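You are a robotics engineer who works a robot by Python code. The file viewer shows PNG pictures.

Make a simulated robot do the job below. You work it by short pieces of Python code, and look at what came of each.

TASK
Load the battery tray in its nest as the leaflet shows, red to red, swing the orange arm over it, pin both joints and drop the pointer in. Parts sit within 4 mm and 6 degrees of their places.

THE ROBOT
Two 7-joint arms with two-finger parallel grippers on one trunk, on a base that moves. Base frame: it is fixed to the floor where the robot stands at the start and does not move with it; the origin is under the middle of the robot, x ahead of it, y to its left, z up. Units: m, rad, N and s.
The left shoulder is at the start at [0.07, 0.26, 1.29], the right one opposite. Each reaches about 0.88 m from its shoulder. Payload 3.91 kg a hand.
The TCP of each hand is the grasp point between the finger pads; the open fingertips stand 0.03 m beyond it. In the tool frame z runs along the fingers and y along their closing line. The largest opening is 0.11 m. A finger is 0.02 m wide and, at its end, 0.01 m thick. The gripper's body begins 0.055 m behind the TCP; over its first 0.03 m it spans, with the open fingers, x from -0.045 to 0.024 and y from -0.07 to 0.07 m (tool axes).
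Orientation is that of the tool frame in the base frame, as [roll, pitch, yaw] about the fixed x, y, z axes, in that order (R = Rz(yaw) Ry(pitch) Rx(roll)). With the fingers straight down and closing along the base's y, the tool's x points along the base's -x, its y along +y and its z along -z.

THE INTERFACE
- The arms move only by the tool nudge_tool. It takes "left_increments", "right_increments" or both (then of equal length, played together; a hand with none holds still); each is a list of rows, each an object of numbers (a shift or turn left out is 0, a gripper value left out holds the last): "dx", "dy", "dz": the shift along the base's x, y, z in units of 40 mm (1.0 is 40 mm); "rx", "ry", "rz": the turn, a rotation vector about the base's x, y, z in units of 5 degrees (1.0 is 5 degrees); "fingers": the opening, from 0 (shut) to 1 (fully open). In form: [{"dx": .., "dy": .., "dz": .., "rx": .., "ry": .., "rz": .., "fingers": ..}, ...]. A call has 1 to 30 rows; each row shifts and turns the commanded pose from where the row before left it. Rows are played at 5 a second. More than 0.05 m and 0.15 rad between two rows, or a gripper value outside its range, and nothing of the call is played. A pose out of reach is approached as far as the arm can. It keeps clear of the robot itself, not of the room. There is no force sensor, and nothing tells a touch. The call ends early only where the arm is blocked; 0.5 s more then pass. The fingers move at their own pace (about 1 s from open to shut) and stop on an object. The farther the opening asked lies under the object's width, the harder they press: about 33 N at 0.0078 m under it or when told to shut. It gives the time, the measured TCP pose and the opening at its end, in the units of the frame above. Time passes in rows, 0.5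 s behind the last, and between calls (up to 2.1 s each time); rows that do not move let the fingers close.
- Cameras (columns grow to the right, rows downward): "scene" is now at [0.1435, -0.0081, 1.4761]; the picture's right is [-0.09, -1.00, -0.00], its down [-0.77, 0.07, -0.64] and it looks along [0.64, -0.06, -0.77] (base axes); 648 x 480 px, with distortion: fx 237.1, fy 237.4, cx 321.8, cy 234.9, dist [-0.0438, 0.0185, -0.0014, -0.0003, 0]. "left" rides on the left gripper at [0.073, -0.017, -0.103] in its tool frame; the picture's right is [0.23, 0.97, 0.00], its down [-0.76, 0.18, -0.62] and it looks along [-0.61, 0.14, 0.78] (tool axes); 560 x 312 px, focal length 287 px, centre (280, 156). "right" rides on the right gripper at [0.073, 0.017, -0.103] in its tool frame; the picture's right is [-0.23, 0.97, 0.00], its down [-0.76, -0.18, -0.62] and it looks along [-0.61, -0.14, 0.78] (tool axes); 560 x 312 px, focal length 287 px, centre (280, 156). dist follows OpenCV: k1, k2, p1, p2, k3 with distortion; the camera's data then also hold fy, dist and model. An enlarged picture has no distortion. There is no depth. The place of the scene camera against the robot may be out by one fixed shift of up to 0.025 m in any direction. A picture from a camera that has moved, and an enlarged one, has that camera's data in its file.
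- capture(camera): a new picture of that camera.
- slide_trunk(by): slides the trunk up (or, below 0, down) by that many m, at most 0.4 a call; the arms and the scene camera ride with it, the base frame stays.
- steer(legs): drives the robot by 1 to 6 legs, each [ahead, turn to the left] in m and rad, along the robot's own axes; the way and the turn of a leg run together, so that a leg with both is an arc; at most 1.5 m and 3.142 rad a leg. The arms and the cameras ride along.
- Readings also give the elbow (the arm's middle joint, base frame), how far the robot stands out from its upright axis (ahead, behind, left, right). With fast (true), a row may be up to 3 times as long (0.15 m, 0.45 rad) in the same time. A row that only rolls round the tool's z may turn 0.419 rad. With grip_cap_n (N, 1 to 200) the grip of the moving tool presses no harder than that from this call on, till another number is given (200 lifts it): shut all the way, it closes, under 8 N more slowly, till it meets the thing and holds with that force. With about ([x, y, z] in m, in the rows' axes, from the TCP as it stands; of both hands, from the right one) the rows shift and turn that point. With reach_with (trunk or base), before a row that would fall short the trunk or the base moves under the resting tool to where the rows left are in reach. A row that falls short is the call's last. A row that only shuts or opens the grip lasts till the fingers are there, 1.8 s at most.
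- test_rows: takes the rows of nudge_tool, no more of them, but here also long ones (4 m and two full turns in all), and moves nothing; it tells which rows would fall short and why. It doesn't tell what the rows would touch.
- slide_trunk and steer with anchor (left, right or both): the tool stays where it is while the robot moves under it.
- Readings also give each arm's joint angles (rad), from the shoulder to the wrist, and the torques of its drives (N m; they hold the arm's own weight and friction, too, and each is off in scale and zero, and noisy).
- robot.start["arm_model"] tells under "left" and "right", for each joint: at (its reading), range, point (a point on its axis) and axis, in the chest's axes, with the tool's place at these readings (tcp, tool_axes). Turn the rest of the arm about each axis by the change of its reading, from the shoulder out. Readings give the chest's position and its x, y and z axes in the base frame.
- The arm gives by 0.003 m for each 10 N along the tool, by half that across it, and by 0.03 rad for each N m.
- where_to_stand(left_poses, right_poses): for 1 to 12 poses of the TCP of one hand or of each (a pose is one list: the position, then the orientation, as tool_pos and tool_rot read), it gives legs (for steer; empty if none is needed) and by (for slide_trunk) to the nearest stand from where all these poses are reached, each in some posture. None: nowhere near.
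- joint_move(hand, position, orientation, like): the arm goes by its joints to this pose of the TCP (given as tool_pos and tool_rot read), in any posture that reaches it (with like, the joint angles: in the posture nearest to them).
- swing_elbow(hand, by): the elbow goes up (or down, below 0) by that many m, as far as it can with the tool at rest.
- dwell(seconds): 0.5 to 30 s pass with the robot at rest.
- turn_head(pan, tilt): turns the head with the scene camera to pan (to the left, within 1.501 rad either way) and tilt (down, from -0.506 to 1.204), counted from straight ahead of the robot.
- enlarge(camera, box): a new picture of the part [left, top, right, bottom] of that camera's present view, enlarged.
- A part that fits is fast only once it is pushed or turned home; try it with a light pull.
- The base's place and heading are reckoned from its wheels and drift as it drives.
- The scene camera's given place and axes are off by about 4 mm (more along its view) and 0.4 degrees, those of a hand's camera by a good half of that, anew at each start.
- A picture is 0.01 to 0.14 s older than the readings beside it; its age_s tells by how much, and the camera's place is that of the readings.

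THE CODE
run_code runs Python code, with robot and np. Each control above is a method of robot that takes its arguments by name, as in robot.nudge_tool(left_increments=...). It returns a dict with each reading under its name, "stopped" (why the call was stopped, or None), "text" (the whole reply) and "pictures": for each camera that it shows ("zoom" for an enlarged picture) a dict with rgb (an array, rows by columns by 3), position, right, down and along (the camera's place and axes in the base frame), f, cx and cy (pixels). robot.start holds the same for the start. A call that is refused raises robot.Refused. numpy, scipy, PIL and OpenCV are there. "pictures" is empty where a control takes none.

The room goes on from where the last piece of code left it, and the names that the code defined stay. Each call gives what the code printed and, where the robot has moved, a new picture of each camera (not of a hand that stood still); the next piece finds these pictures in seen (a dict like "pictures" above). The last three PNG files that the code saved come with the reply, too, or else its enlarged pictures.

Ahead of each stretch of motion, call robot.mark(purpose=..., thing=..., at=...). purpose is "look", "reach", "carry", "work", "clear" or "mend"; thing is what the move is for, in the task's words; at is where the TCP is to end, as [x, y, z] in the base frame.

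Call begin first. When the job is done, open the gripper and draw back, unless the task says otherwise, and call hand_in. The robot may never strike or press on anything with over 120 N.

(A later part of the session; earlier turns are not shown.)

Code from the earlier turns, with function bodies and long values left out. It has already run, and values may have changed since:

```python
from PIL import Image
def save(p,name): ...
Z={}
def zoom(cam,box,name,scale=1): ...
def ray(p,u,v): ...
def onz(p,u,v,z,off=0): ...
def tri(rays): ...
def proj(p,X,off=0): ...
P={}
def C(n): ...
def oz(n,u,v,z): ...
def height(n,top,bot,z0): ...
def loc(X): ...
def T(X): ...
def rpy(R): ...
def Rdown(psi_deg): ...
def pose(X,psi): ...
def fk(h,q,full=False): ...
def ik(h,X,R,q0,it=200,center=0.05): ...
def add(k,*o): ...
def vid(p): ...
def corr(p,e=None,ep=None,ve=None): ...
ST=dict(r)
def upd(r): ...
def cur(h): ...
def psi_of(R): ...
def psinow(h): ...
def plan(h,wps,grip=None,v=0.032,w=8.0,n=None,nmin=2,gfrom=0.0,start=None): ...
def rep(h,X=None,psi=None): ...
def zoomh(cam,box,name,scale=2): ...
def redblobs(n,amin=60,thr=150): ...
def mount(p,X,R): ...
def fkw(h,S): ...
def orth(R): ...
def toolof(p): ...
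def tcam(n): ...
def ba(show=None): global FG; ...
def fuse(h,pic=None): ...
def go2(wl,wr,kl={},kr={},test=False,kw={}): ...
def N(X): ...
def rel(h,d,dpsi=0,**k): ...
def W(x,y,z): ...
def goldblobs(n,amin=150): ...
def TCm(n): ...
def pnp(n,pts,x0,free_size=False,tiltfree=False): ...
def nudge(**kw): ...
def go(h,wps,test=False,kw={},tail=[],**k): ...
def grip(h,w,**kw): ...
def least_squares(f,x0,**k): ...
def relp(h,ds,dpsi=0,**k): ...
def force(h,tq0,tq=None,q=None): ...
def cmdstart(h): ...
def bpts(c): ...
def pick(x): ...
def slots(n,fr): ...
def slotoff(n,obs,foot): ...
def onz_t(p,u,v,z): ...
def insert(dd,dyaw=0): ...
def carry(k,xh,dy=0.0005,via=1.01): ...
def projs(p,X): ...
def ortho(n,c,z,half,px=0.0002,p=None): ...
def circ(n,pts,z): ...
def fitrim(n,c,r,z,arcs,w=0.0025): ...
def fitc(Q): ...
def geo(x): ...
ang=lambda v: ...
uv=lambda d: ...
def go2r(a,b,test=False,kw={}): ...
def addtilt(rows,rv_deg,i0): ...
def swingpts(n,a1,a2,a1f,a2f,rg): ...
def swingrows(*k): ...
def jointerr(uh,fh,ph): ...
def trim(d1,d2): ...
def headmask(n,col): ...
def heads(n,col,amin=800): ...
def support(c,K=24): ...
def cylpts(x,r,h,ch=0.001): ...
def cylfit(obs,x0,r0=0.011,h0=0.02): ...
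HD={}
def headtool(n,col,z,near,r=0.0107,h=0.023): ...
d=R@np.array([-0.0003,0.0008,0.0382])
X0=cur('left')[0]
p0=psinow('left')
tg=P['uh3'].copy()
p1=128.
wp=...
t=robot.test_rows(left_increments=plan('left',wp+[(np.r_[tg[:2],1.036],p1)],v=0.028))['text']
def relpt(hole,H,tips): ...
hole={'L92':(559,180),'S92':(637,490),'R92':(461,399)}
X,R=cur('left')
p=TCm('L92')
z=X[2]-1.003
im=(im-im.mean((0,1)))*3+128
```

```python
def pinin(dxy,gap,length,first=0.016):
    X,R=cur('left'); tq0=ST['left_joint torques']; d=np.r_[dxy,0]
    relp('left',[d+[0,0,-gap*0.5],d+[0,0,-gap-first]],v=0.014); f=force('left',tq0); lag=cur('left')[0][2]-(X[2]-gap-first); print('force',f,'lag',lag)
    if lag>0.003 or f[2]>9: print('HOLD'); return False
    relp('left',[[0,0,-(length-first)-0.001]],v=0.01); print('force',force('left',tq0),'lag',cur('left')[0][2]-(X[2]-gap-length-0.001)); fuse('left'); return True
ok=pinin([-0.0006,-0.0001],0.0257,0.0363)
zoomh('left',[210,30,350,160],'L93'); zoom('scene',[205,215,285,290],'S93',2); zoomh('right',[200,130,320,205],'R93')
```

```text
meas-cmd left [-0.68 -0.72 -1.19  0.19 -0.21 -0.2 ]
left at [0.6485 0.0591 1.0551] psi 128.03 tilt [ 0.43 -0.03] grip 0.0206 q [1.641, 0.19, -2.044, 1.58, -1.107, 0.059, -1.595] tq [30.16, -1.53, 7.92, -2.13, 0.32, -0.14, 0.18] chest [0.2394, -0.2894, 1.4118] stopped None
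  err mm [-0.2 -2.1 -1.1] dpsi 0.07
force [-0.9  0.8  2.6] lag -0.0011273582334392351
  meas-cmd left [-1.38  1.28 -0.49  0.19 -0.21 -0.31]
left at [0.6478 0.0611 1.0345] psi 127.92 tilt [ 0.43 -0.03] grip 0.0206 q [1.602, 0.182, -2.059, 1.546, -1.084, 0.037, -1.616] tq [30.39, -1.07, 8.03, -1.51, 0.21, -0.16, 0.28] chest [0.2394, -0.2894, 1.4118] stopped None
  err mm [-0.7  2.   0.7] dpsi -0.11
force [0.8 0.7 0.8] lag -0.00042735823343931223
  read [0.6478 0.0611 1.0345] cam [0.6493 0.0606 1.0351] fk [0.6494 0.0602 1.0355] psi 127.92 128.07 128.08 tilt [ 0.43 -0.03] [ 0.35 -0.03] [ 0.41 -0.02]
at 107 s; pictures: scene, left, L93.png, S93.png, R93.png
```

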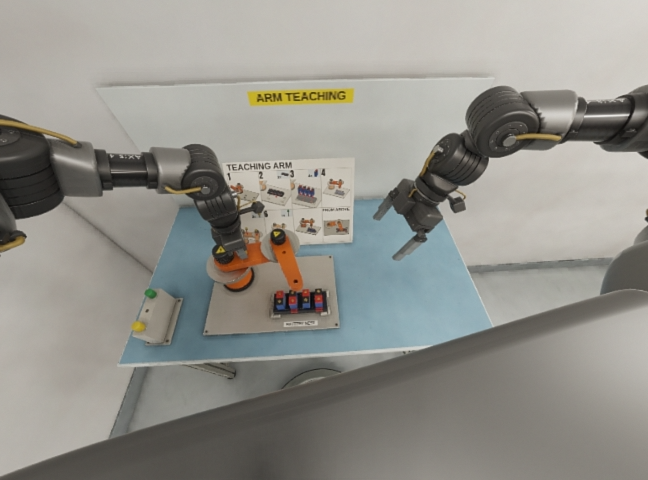

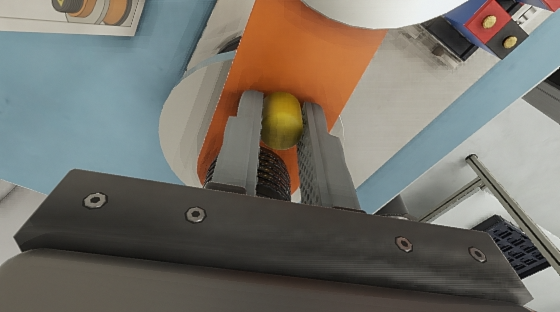

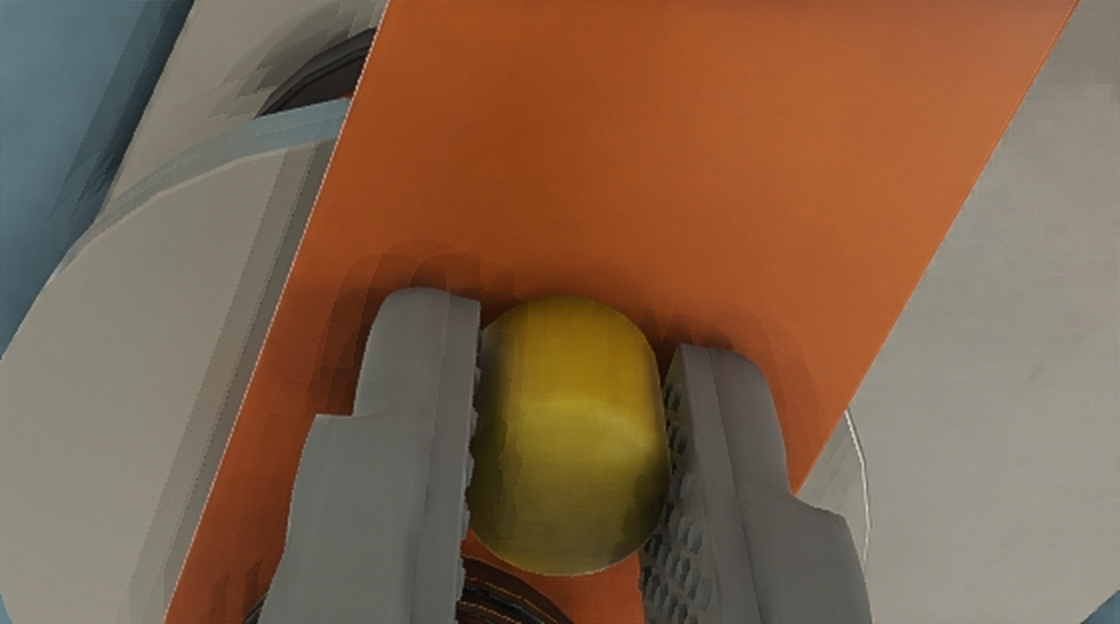

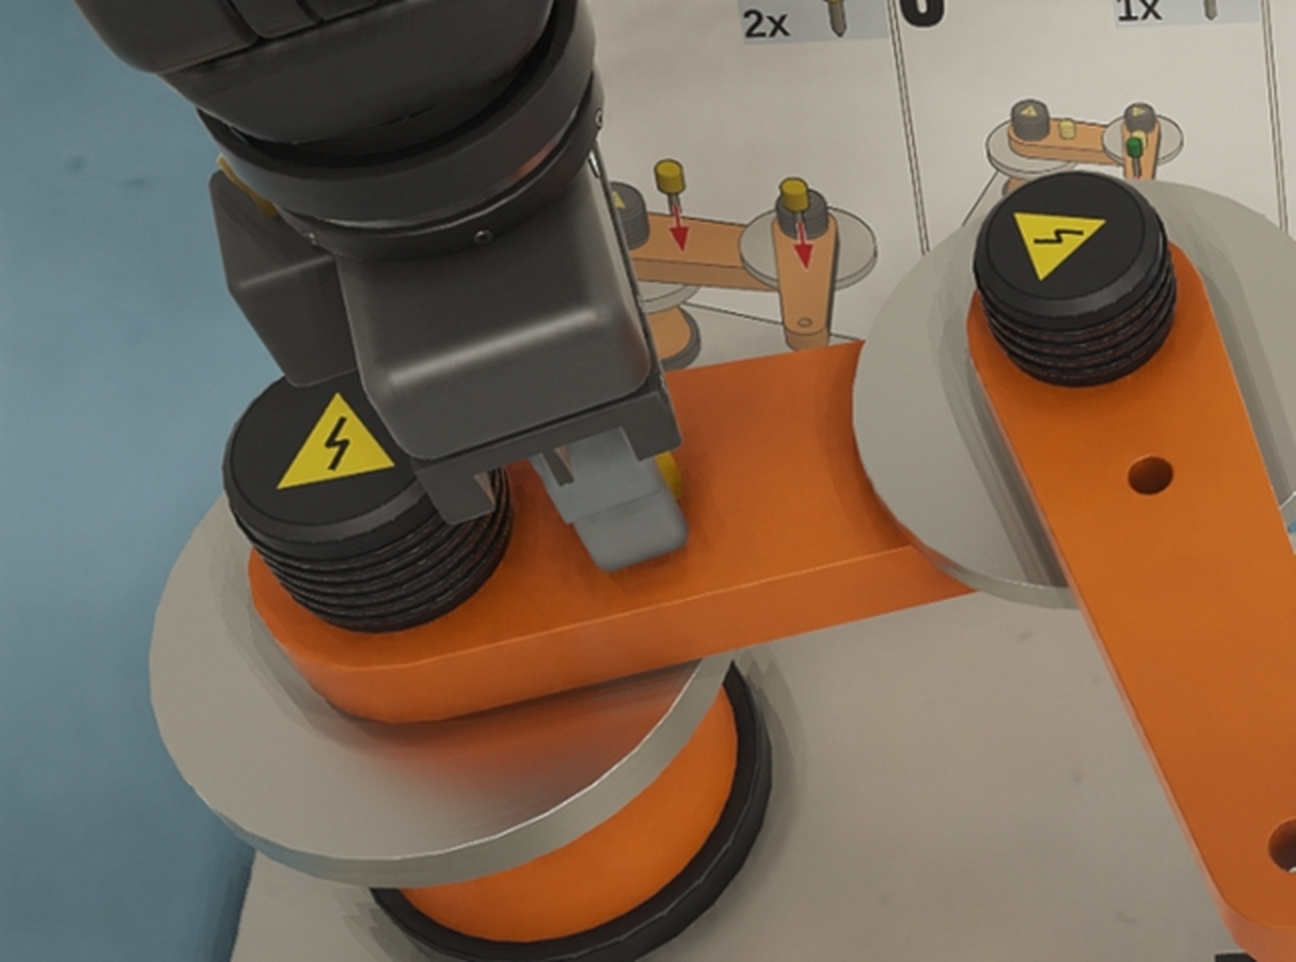

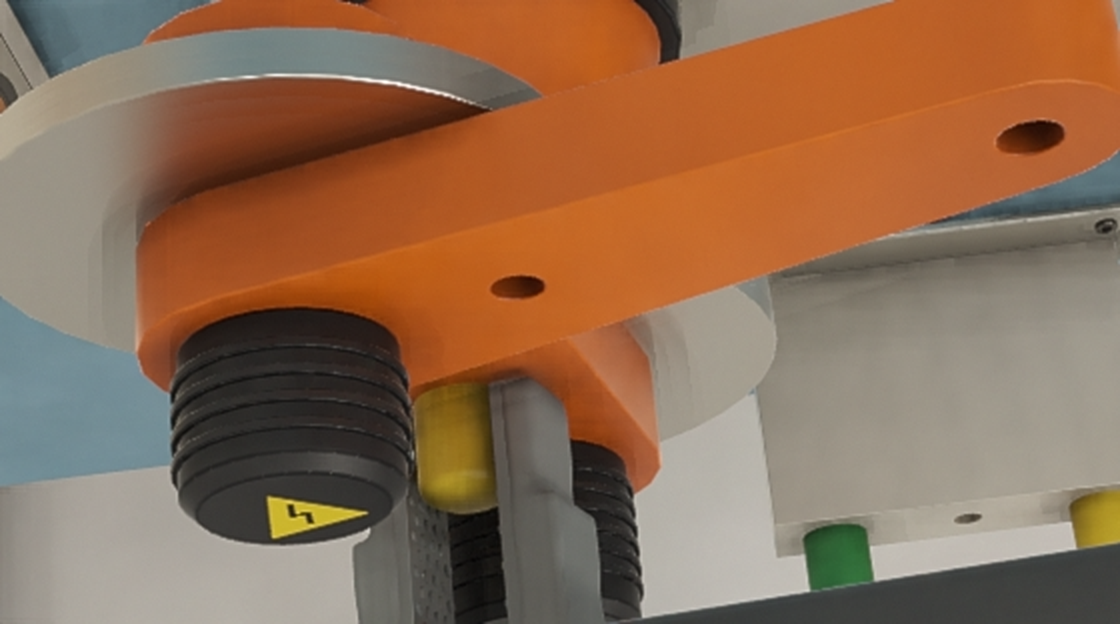

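```python
robot.mark(purpose='clear',thing='yellow pin',at=[0.65,0.06,1.09])
grip('left',0.045); fuse('left')
X0=cur('left')[0]; p0=psinow('left'); tg=HD['y1'][:3]; p1=198.
wp=[(np.r_[X0[:2],1.07],p0),(np.r_[X0[:2]*0.85+tg[:2]*0.15-[0.005,0.005],1.105],p0*0.85+p1*0.15),(np.r_[X0[:2]*0.2+tg[:2]*0.8,1.08],p0*0.15+p1*0.85),(np.r_[tg[:2],1.025],p1)]
t=robot.test_rows(left_increments=plan('left',wp+[(np.r_[tg[:2],0.985],p1)]))['text']; print(t)
if 'every row' in t:
    robot.mark(purpose='reach',thing='yellow pin',at=[float(tg[0]),float(tg[1]),0.985])
    r=go('left',wp); fuse('left')
    zoomh('left',[170,0,390,190],'L100'); zoom('scene',[205,215,315,300],'S100',2); zoomh('right',[200,130,320,205],'R100')
    hx,hx2=headtool('L100','y',cur('left')[0][2]-0.9755,(564,295))
```

```text
meas-cmd left [-1.08 -0.72  1.01  0.28 -0.14 -0.31]
left at [0.6481 0.0591 1.036 ] psi 127.92 tilt [0.36 0.06] grip 0.0455 q [1.602, 0.183, -2.059, 1.55, -1.084, 0.035, -1.614] tq [30.32, -1.31, 7.9, -1.95, 0.23, -0.07, 0.2] chest [0.2393, -0.2894, 1.4118] stopped None
  read [0.6481 0.0591 1.036 ] cam [0.6482 0.0608 1.0349] fk [0.6485 0.06   1.0355] psi 127.92 128.01 128.05 tilt [0.36 0.06] [ 0.43 -0.05] [ 0.41 -0.01]
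every row is in reach
  meas-cmd left [-0.68 -1.76 -0.53  0.1   0.1  -0.25]
left at [0.3934 0.2484 1.024 ] psi 197.99 tilt [ 0.05 -0.14] grip 0.0455 q [1.606, 1.028, -2.131, 2.054, -1.082, -0.22, -0.798] tq [19.84, -1.92, 7.46, 0.43, 0.1, -0.04, 0.27] chest [0.239, -0.2895, 1.4117] stopped None
  err mm [ 0.4 -1.9 -1. ] dpsi -0.01
  read [0.3934 0.2484 1.024 ] cam [0.3938 0.2494 1.0235] fk [0.3943 0.2485 1.0247] psi -162.01 -161.94 -162.04 tilt [ 0.05 -0.14] [ 0.06 -0.22] [ 0.12 -0.1 ]
free [-0.0009 -0.0011  0.0486] 0.9 fixed z [-0.0007 -0.0011] 0.04823900125077629 1.1
at 112 s; pictures: scene, left, L100.png, S100.png, R100.png
```

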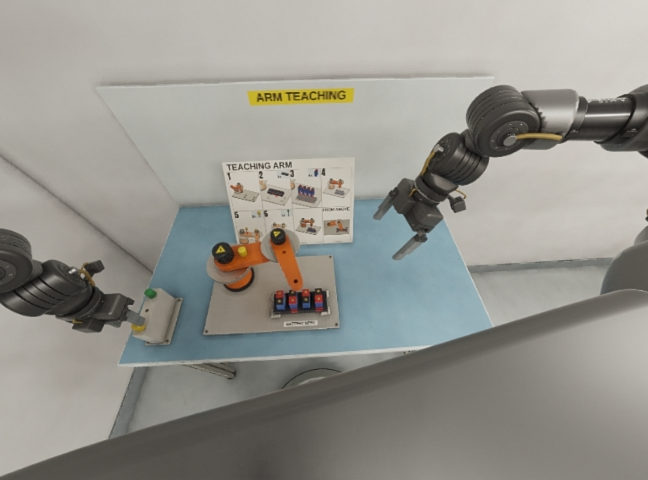

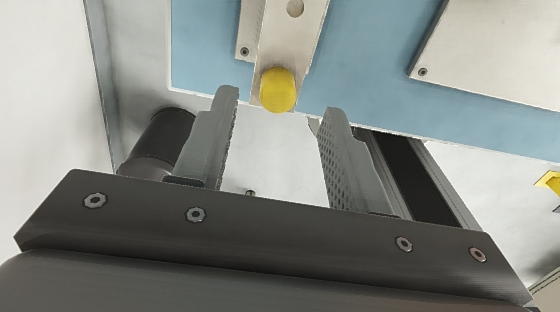

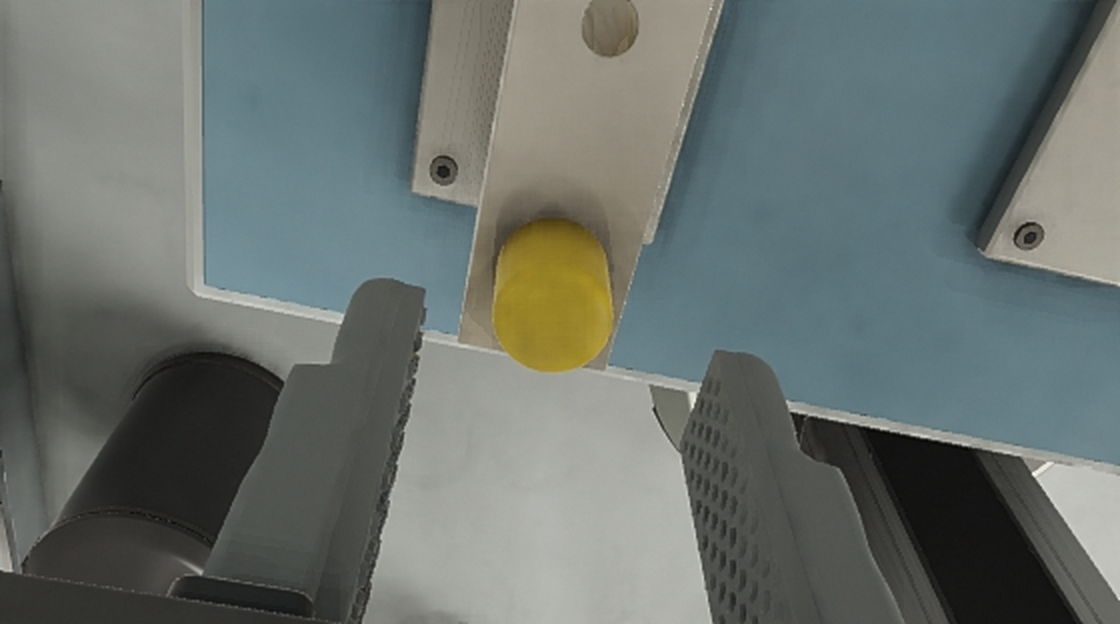

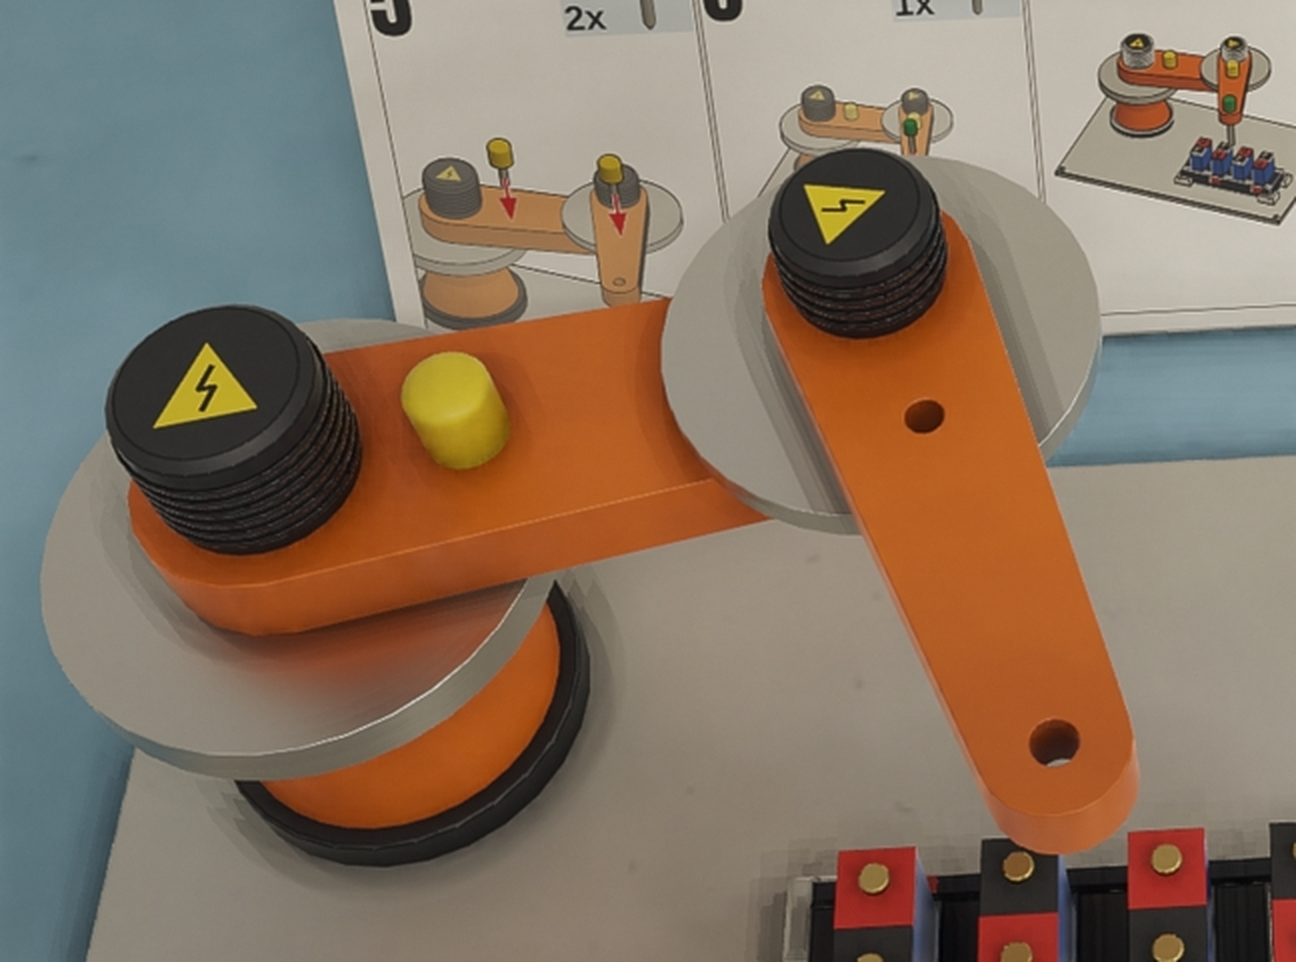

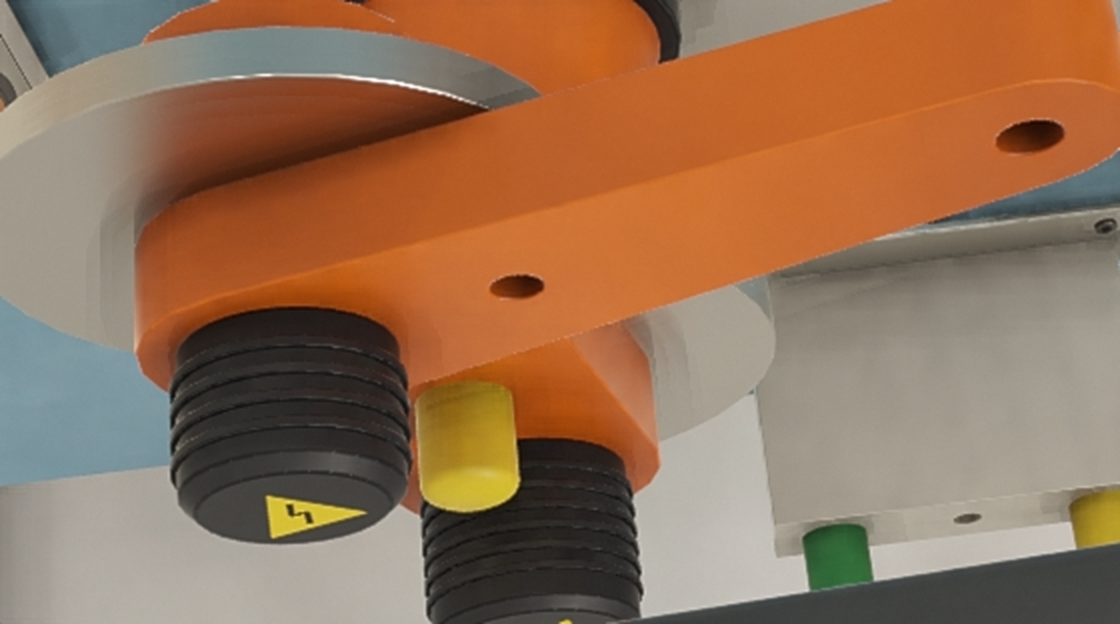

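```python
X,R=cur('left'); d=R@np.array([hx[0]-0.0002,hx[1]-0.0002,hx[2]-0.010])
r=relp('left',[d*[1,1,0.5],d],v=0.018)
r=grip('left',0); fuse('left')
zoomh('left',[170,0,390,190],'L101'); headtool('L101','y',0.010,(564,400))
X0=cur('left')[0]; p0=psinow('left'); tg=P['fh3'].copy(); p1=214.
wp=[(np.r_[X0[:2],1.015],p0),(np.r_[X0[:2],1.04],p0),(np.r_[X0[:2]*0.8+tg[:2]*0.2,1.11],p0*0.8+p1*0.2),(np.r_[X0[:2]*0.25+tg[:2]*0.75-[0.01,0.01],1.15],p0*0.15+p1*0.85),(np.r_[tg[:2],1.138],p1),(np.r_[tg[:2],1.123],p1)]
t=robot.test_rows(left_increments=plan('left',wp+[(np.r_[tg[:2],1.069],p1)],v=0.028))['text']; print(t)
if 'every row' in t and 0.019<ST['left_grip_width']<0.022:
    robot.mark(purpose='carry',thing='yellow pin',at=[float(tg[0]),float(tg[1]),1.069])
    r=go('left',wp,v=0.028); fuse('left')
    zoomh('left',[210,30,350,160],'L102'); zoom('scene',[245,215,325,290],'S102',2); zoomh('right',[200,130,320,205],'R102')
```

```text
meas-cmd left [-0.33 -1.03 -0.38  0.07  0.21 -0.25]
left at [0.3924 0.2499 0.9855] psi 197.99 tilt [-0.06 -0.18] grip 0.0455 q [1.504, 1.005, -2.136, 1.974, -0.998, -0.262, -0.86] tq [19.5, -0.76, 6.91, 0.59, 0.29, -0.15, 0.17] chest [0.2391, -0.2895, 1.4117] stopped None
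  err mm [0.2 0.2 0.4] dpsi -0.01
  meas-cmd left [ 0.17 -1.23 -0.48  0.05  0.26 -0.19]
left at [0.3929 0.2497 0.9854] psi 198.05 tilt [-0.12 -0.19] grip 0.0205 q [1.503, 1.005, -2.135, 1.972, -0.998, -0.26, -0.862] tq [20.83, -0.77, 7.1, 0.69, -0.08, -0.1, 0.28] chest [0.239, -0.2895, 1.4117] stopped None
  read [0.3929 0.2497 0.9854] cam [0.394  0.251  0.9847] fk [0.3932 0.2502 0.986 ] psi -161.95 -161.96 -161.93 tilt [-0.12 -0.19] [ 0.12 -0.3 ] [ 0.04 -0.25]
free [-0.0009  0.0006  0.011 ] 6.7 fixed z [-0.0003  0.0005] 0.01 7.3
every row is in reach
  meas-cmd left [-1.29 -1.13  1.75 -0.15  0.12 -0.5 ]
left at [ 0.6634 -0.0645  1.1256] psi 213.69 tilt [ 0.   -0.11] grip 0.0205 q [1.761, -0.051, -1.934, 1.613, -1.189, 0.175, 0.175] tq [28.7, -0.1, 8.66, -2.34, 0.27, -0.14, 0.26] chest [0.2373, -0.2885, 1.4092] stopped None
  err mm [-2.  -0.5  2.6] dpsi -0.31
  read [ 0.6634 -0.0645  1.1256] cam [ 0.6632 -0.0638  1.1259] fk [ 0.6616 -0.0631  1.1239] psi -146.31 -146.37 -146.26 tilt [ 0.   -0.11] [ 0.07 -0.29] [ 0.02 -0.11]
at 119 s; pictures: scene, left, L102.png, S102.png, R102.png
```

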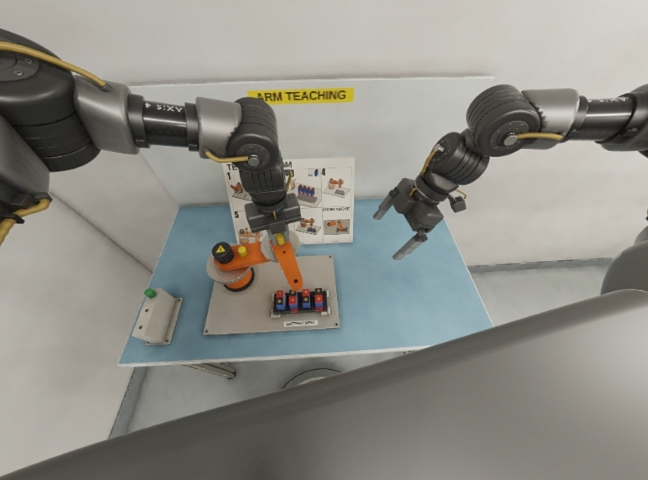

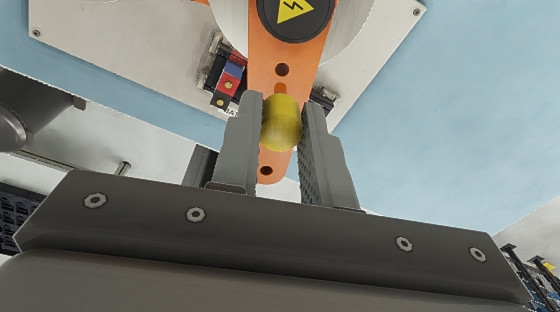

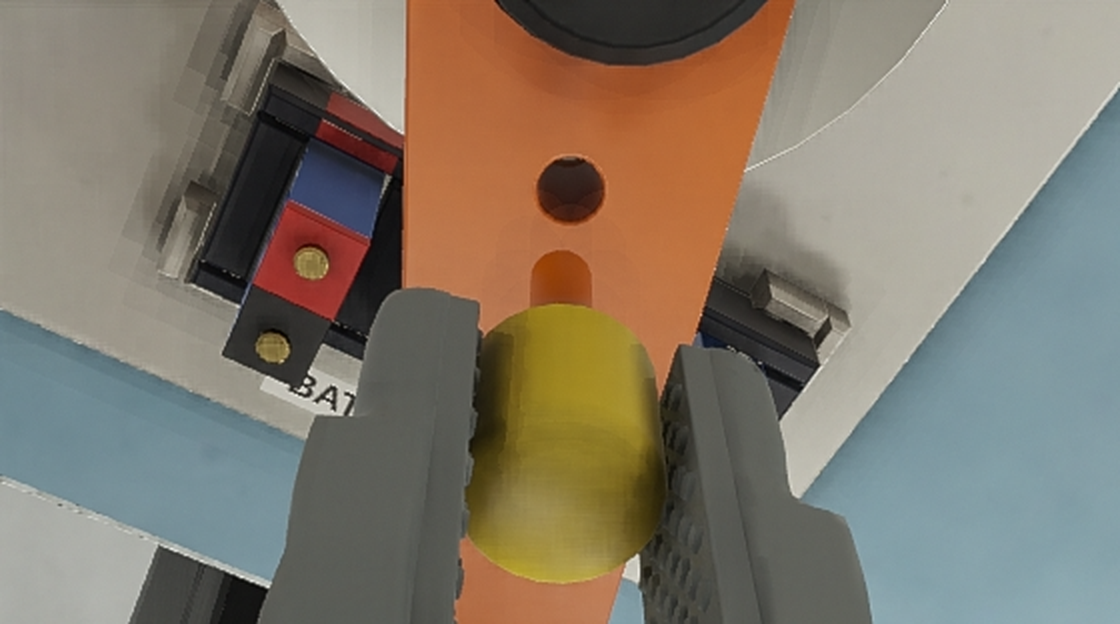

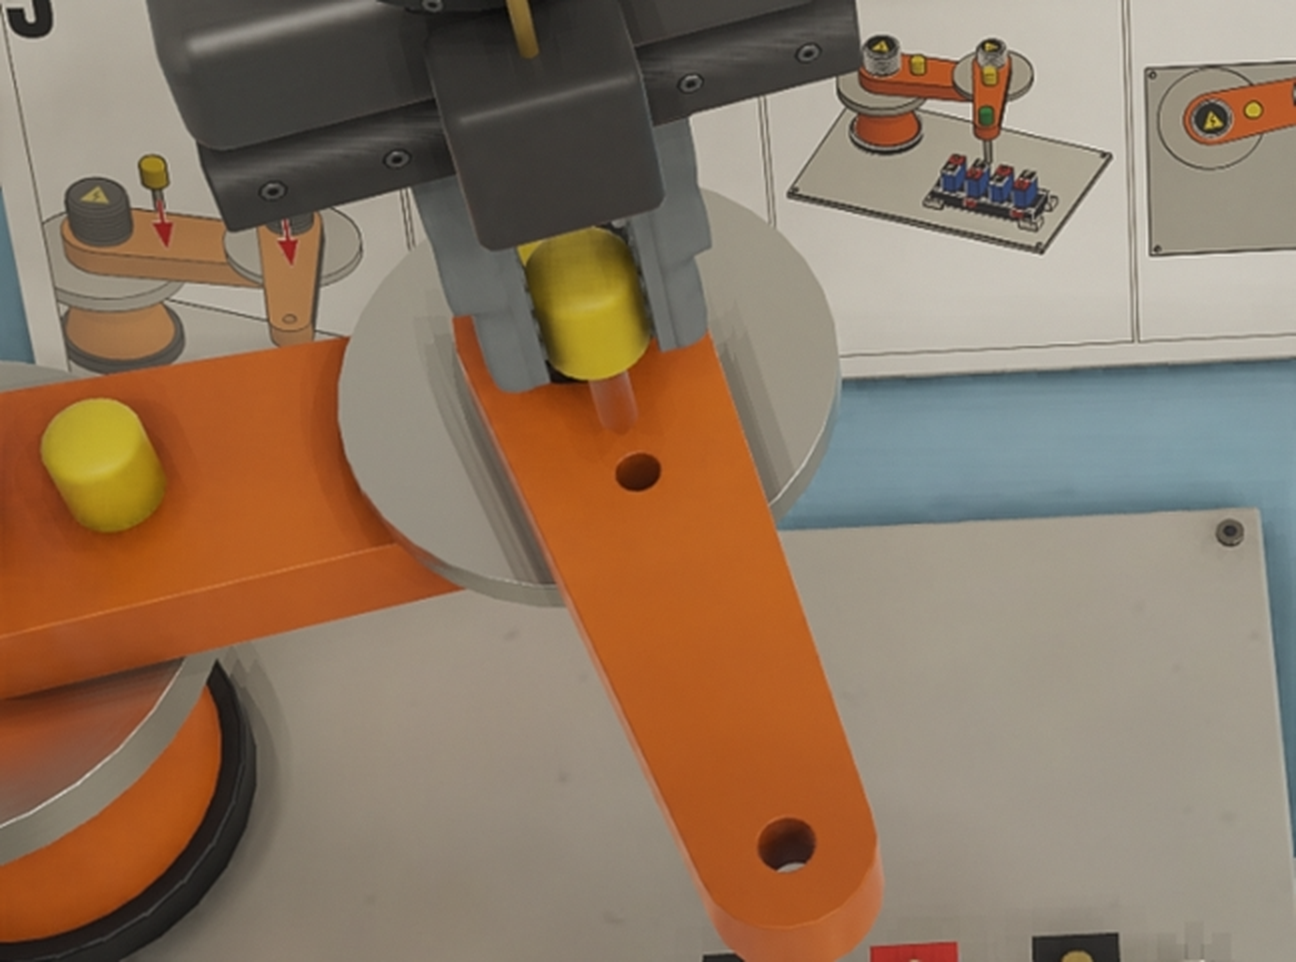

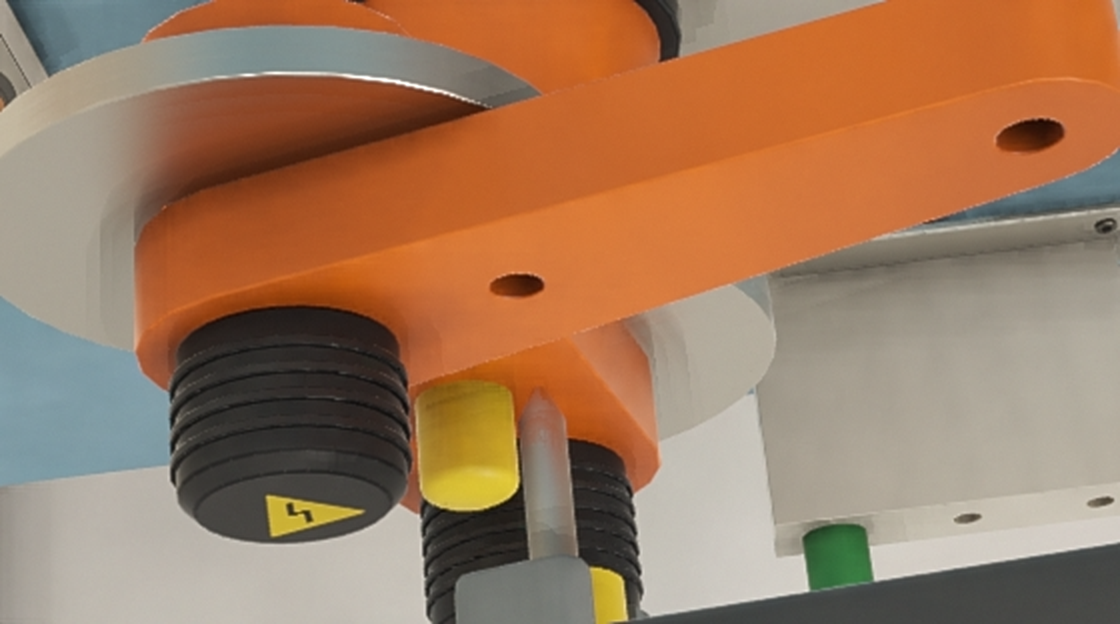

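```python
hole={'L102':(571,190),'S102':(638,471),'R102':(517,285)}
e1=relpt(hole,P['fh3'],{'L102':(561,254),'S102':(620,431),'R102':(539,388)})
e2=relpt(hole,P['fh3'],{'S102':(620,431),'R102':(539,388)})
X,R=cur('left'); p=TCm('L102'); z=X[2]-1.0367
ht=onz(p,571,190,z); print('hole in tool',ht,'move',R@(ht-np.array([-0.0005,0.0005,0.069])))
```

```text
L102 view shift [ 0.2  0.9 -0.3]
S102 view shift [ 0.1 -0.2 -0. ]
R102 view shift [ 0.3 -0.1 -0.4]
tip - hole mm [-2.28  0.37 19.4 ] [0.0003, 0.0002, 0.0002]
S102 view shift [ 0.1 -0.2 -0. ]
R102 view shift [ 0.3 -0.1 -0.4]
tip - hole mm [-2.45  0.4  19.47] [0.0, 0.0]
hole in tool [0.0012 0.0017 0.0891] move [ 0.0021 -0.0001 -0.0201]
at 119 s; pictures: none, as the robot has not moved
```

```python
ok=pinin([0.0023,-0.0003],0.0195,0.0366,first=0.012)
zoomh('left',[210,30,350,160],'L103'); zoom('scene',[245,215,325,290],'S103',2); zoomh('right',[200,130,320,205],'R103')
```

```text
meas-cmd left [ 0.41 -0.23 -1.15 -0.14  0.33 -0.21]
left at [ 0.6674 -0.0639  1.0912] psi 213.98 tilt [-0.21 -0.1 ] grip 0.0205 q [1.698, -0.068, -1.97, 1.562, -1.162, 0.133, 0.148] tq [28.69, -0.9, 8.68, -2.85, 0.2, -0.19, 0.22] chest [0.2375, -0.289, 1.4092] stopped None
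  err mm [ 1.8  0.5 -3.1] dpsi 0.29
force [-1.3  0.8  0.9] lag -0.0030613321022165962
  meas-cmd left [-2.29 -0.53  2.15 -0.08  0.24 -0.1 ]
left at [ 0.6647 -0.0642  1.0689] psi 214.09 tilt [-0.11 -0.04] grip 0.0205 q [1.655, -0.079, -1.995, 1.532, -1.143, 0.099, 0.133] tq [25.88, -1.53, 7.02, -2.16, 0.59, -0.09, 0.17] chest [0.2377, -0.2892, 1.4101] stopped None
  err mm [-2.7 -0.3  3.3] dpsi 0.11
force [-0.8  1.5  7.6] lag 0.00023866789778326236
  read [ 0.6647 -0.0642  1.0689] cam [ 0.6675 -0.0634  1.0696] fk [ 0.6662 -0.0642  1.0695] psi -145.91 -145.85 -145.9 tilt [-0.11 -0.04] [ 0.11 -0.11] [0.09 0.04]
at 122 s; pictures: scene, left, L103.png, S103.png, R103.png
```

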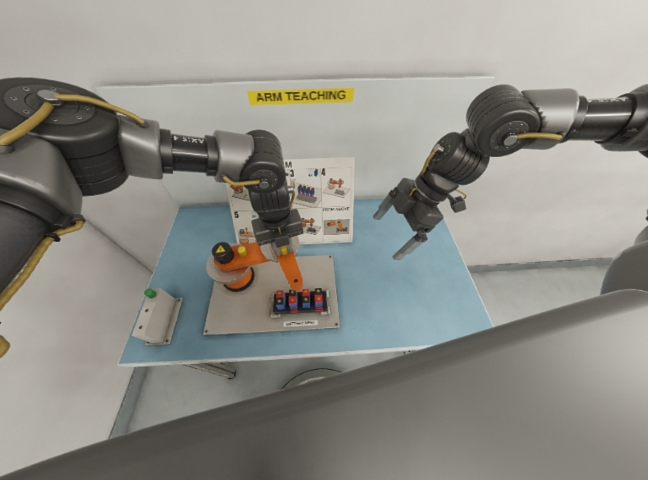

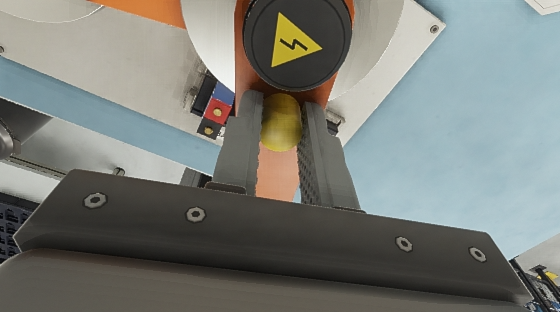

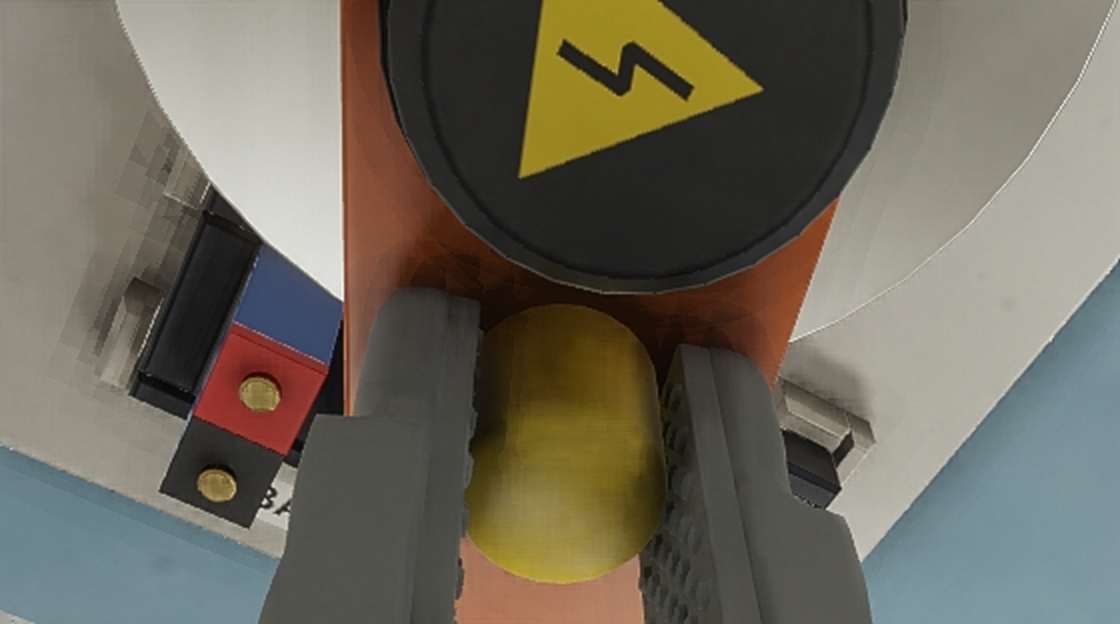

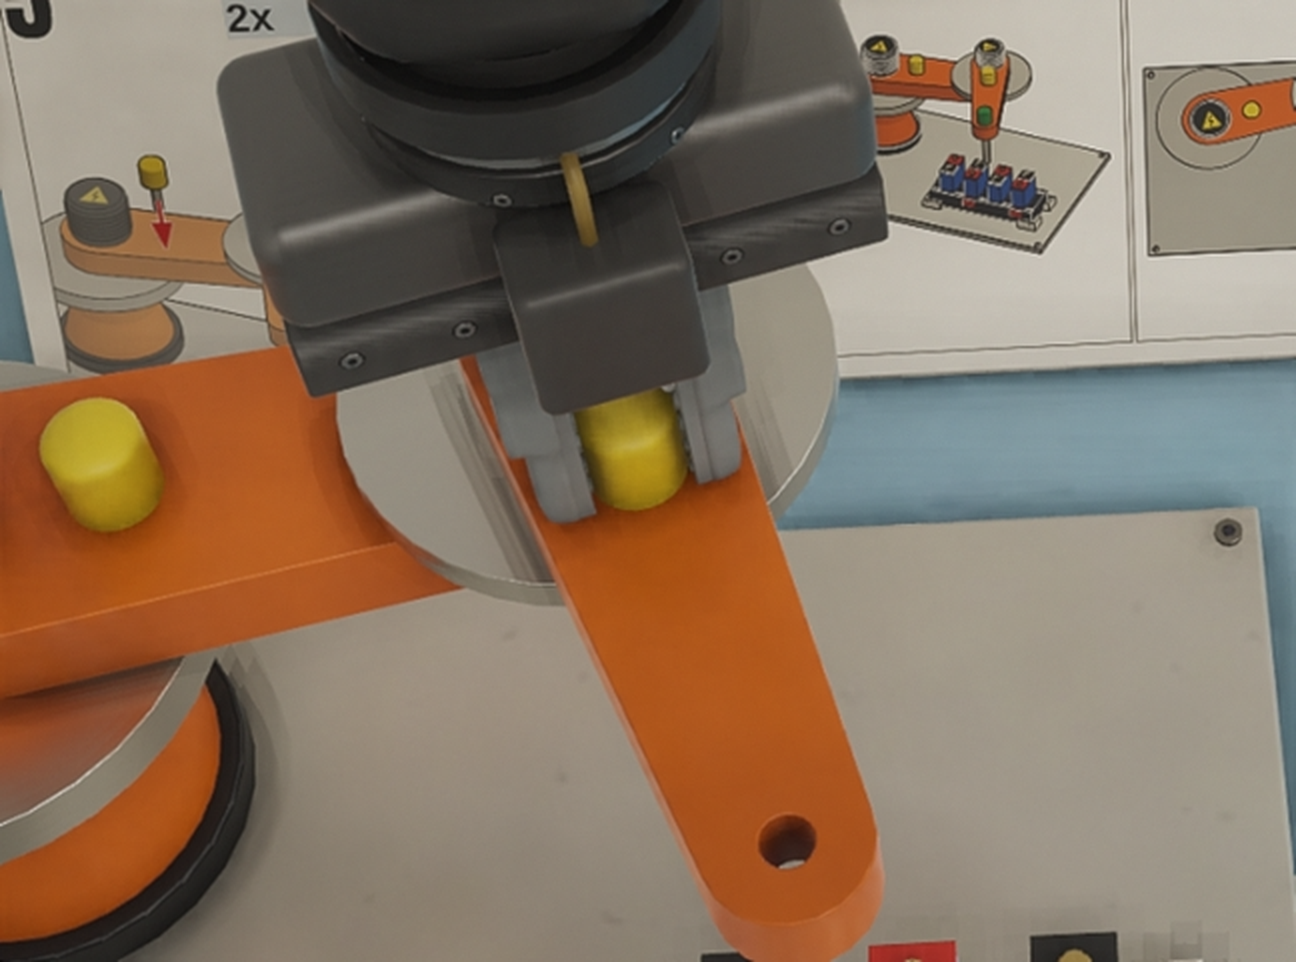

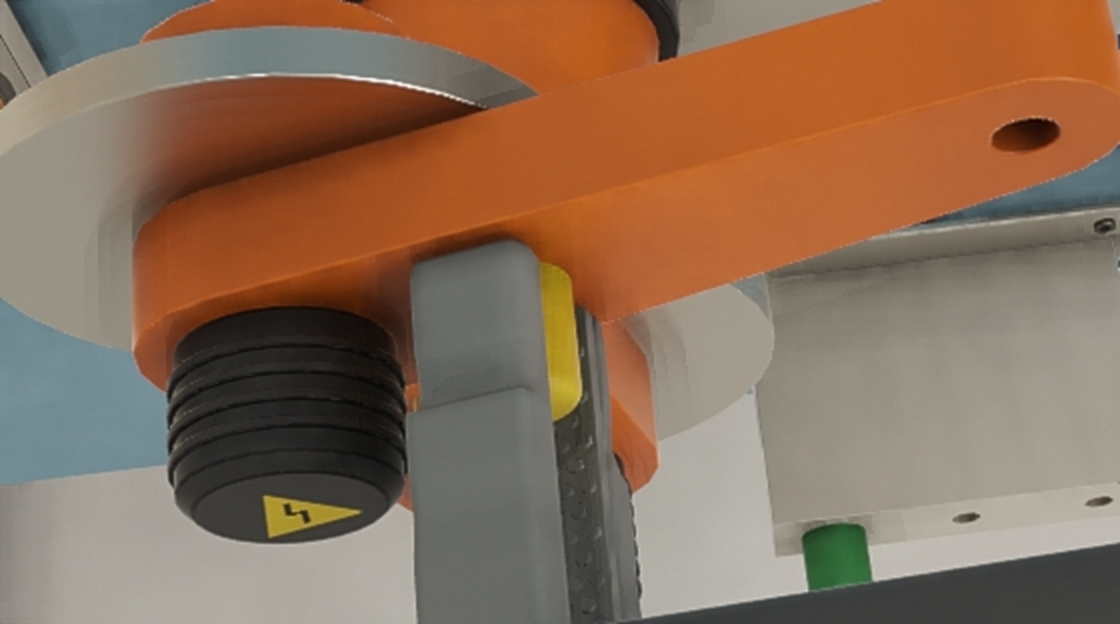

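```python
robot.mark(purpose='clear',thing='yellow pin',at=[0.665,-0.064,1.12])
grip('left',0.045); fuse('left')
X0=cur('left')[0]; p0=psinow('left'); tg=HD['g'][:3]; p1=205.
wp=[(np.r_[X0[:2],1.103],p0),(np.r_[X0[:2]*0.85+tg[:2]*0.15-[0.01,0.0],1.128],p0*0.85+p1*0.15),(np.r_[X0[:2]*0.2+tg[:2]*0.8-[0.01,0],1.085],p0*0.15+p1*0.85),(np.r_[tg[:2],1.025],p1)]
t=robot.test_rows(left_increments=plan('left',wp+[(np.r_[tg[:2],0.985],p1)]))['text']; print(t)
if 'every row' in t:
    robot.mark(purpose='reach',thing='pointer',at=[float(tg[0]),float(tg[1]),0.985])
    r=go('left',wp); fuse('left')
    zoomh('left',[170,0,390,190],'L110'); zoom('scene',[205,215,315,300],'S110',2); zoomh('right',[220,130,340,205],'R110')
    hx,hx2=headtool('L110','g',cur('left')[0][2]-0.9755,(564,295),r=0.0102)
```

```text
meas-cmd left [-0.19 -0.83  2.05 -0.08  0.24 -0.21]
left at [ 0.6668 -0.0645  1.0688] psi 213.98 tilt [-0.11 -0.04] grip 0.0447 q [1.653, -0.079, -1.997, 1.532, -1.141, 0.098, 0.133] tq [27.69, -0.59, 7.92, -2.27, 0.26, -0.14, 0.16] chest [0.2389, -0.2892, 1.4109] stopped None
  read [ 0.6668 -0.0645  1.0688] cam [ 0.6679 -0.0644  1.0682] fk [ 0.6668 -0.0644  1.0687] psi -146.02 -145.76 -145.91 tilt [-0.11 -0.04] [ 0.11 -0.1 ] [ 0.01 -0.  ]
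every row is in reach
  meas-cmd left [-0.52  0.85 -0.15 -0.07  0.07 -0.27]
left at [0.4777 0.2807 1.0231] psi 204.81 tilt [ 0.07 -0.01] grip 0.0447 q [1.63, 0.829, -2.168, 1.745, -1.018, -0.051, -0.756] tq [25.6, -1.51, 7.63, -0.75, 0.22, -0.16, 0.28] chest [0.2397, -0.2903, 1.4142] stopped None
  err mm [-0.9  1.6 -1.9] dpsi -0.19
  read [0.4777 0.2807 1.0231] cam [0.4794 0.2803 1.0224] fk [0.4795 0.2785 1.0224] psi -155.19 -155.16 -155.27 tilt [ 0.07 -0.01] [ 0.17 -0.06] [ 0.   -0.05]
free [-0.0025  0.0023  0.0486] 7.1 fixed z [-0.0019  0.0021] 0.04723830980072585 7.5
at 126 s; pictures: scene, left, L110.png, S110.png, R110.png
```

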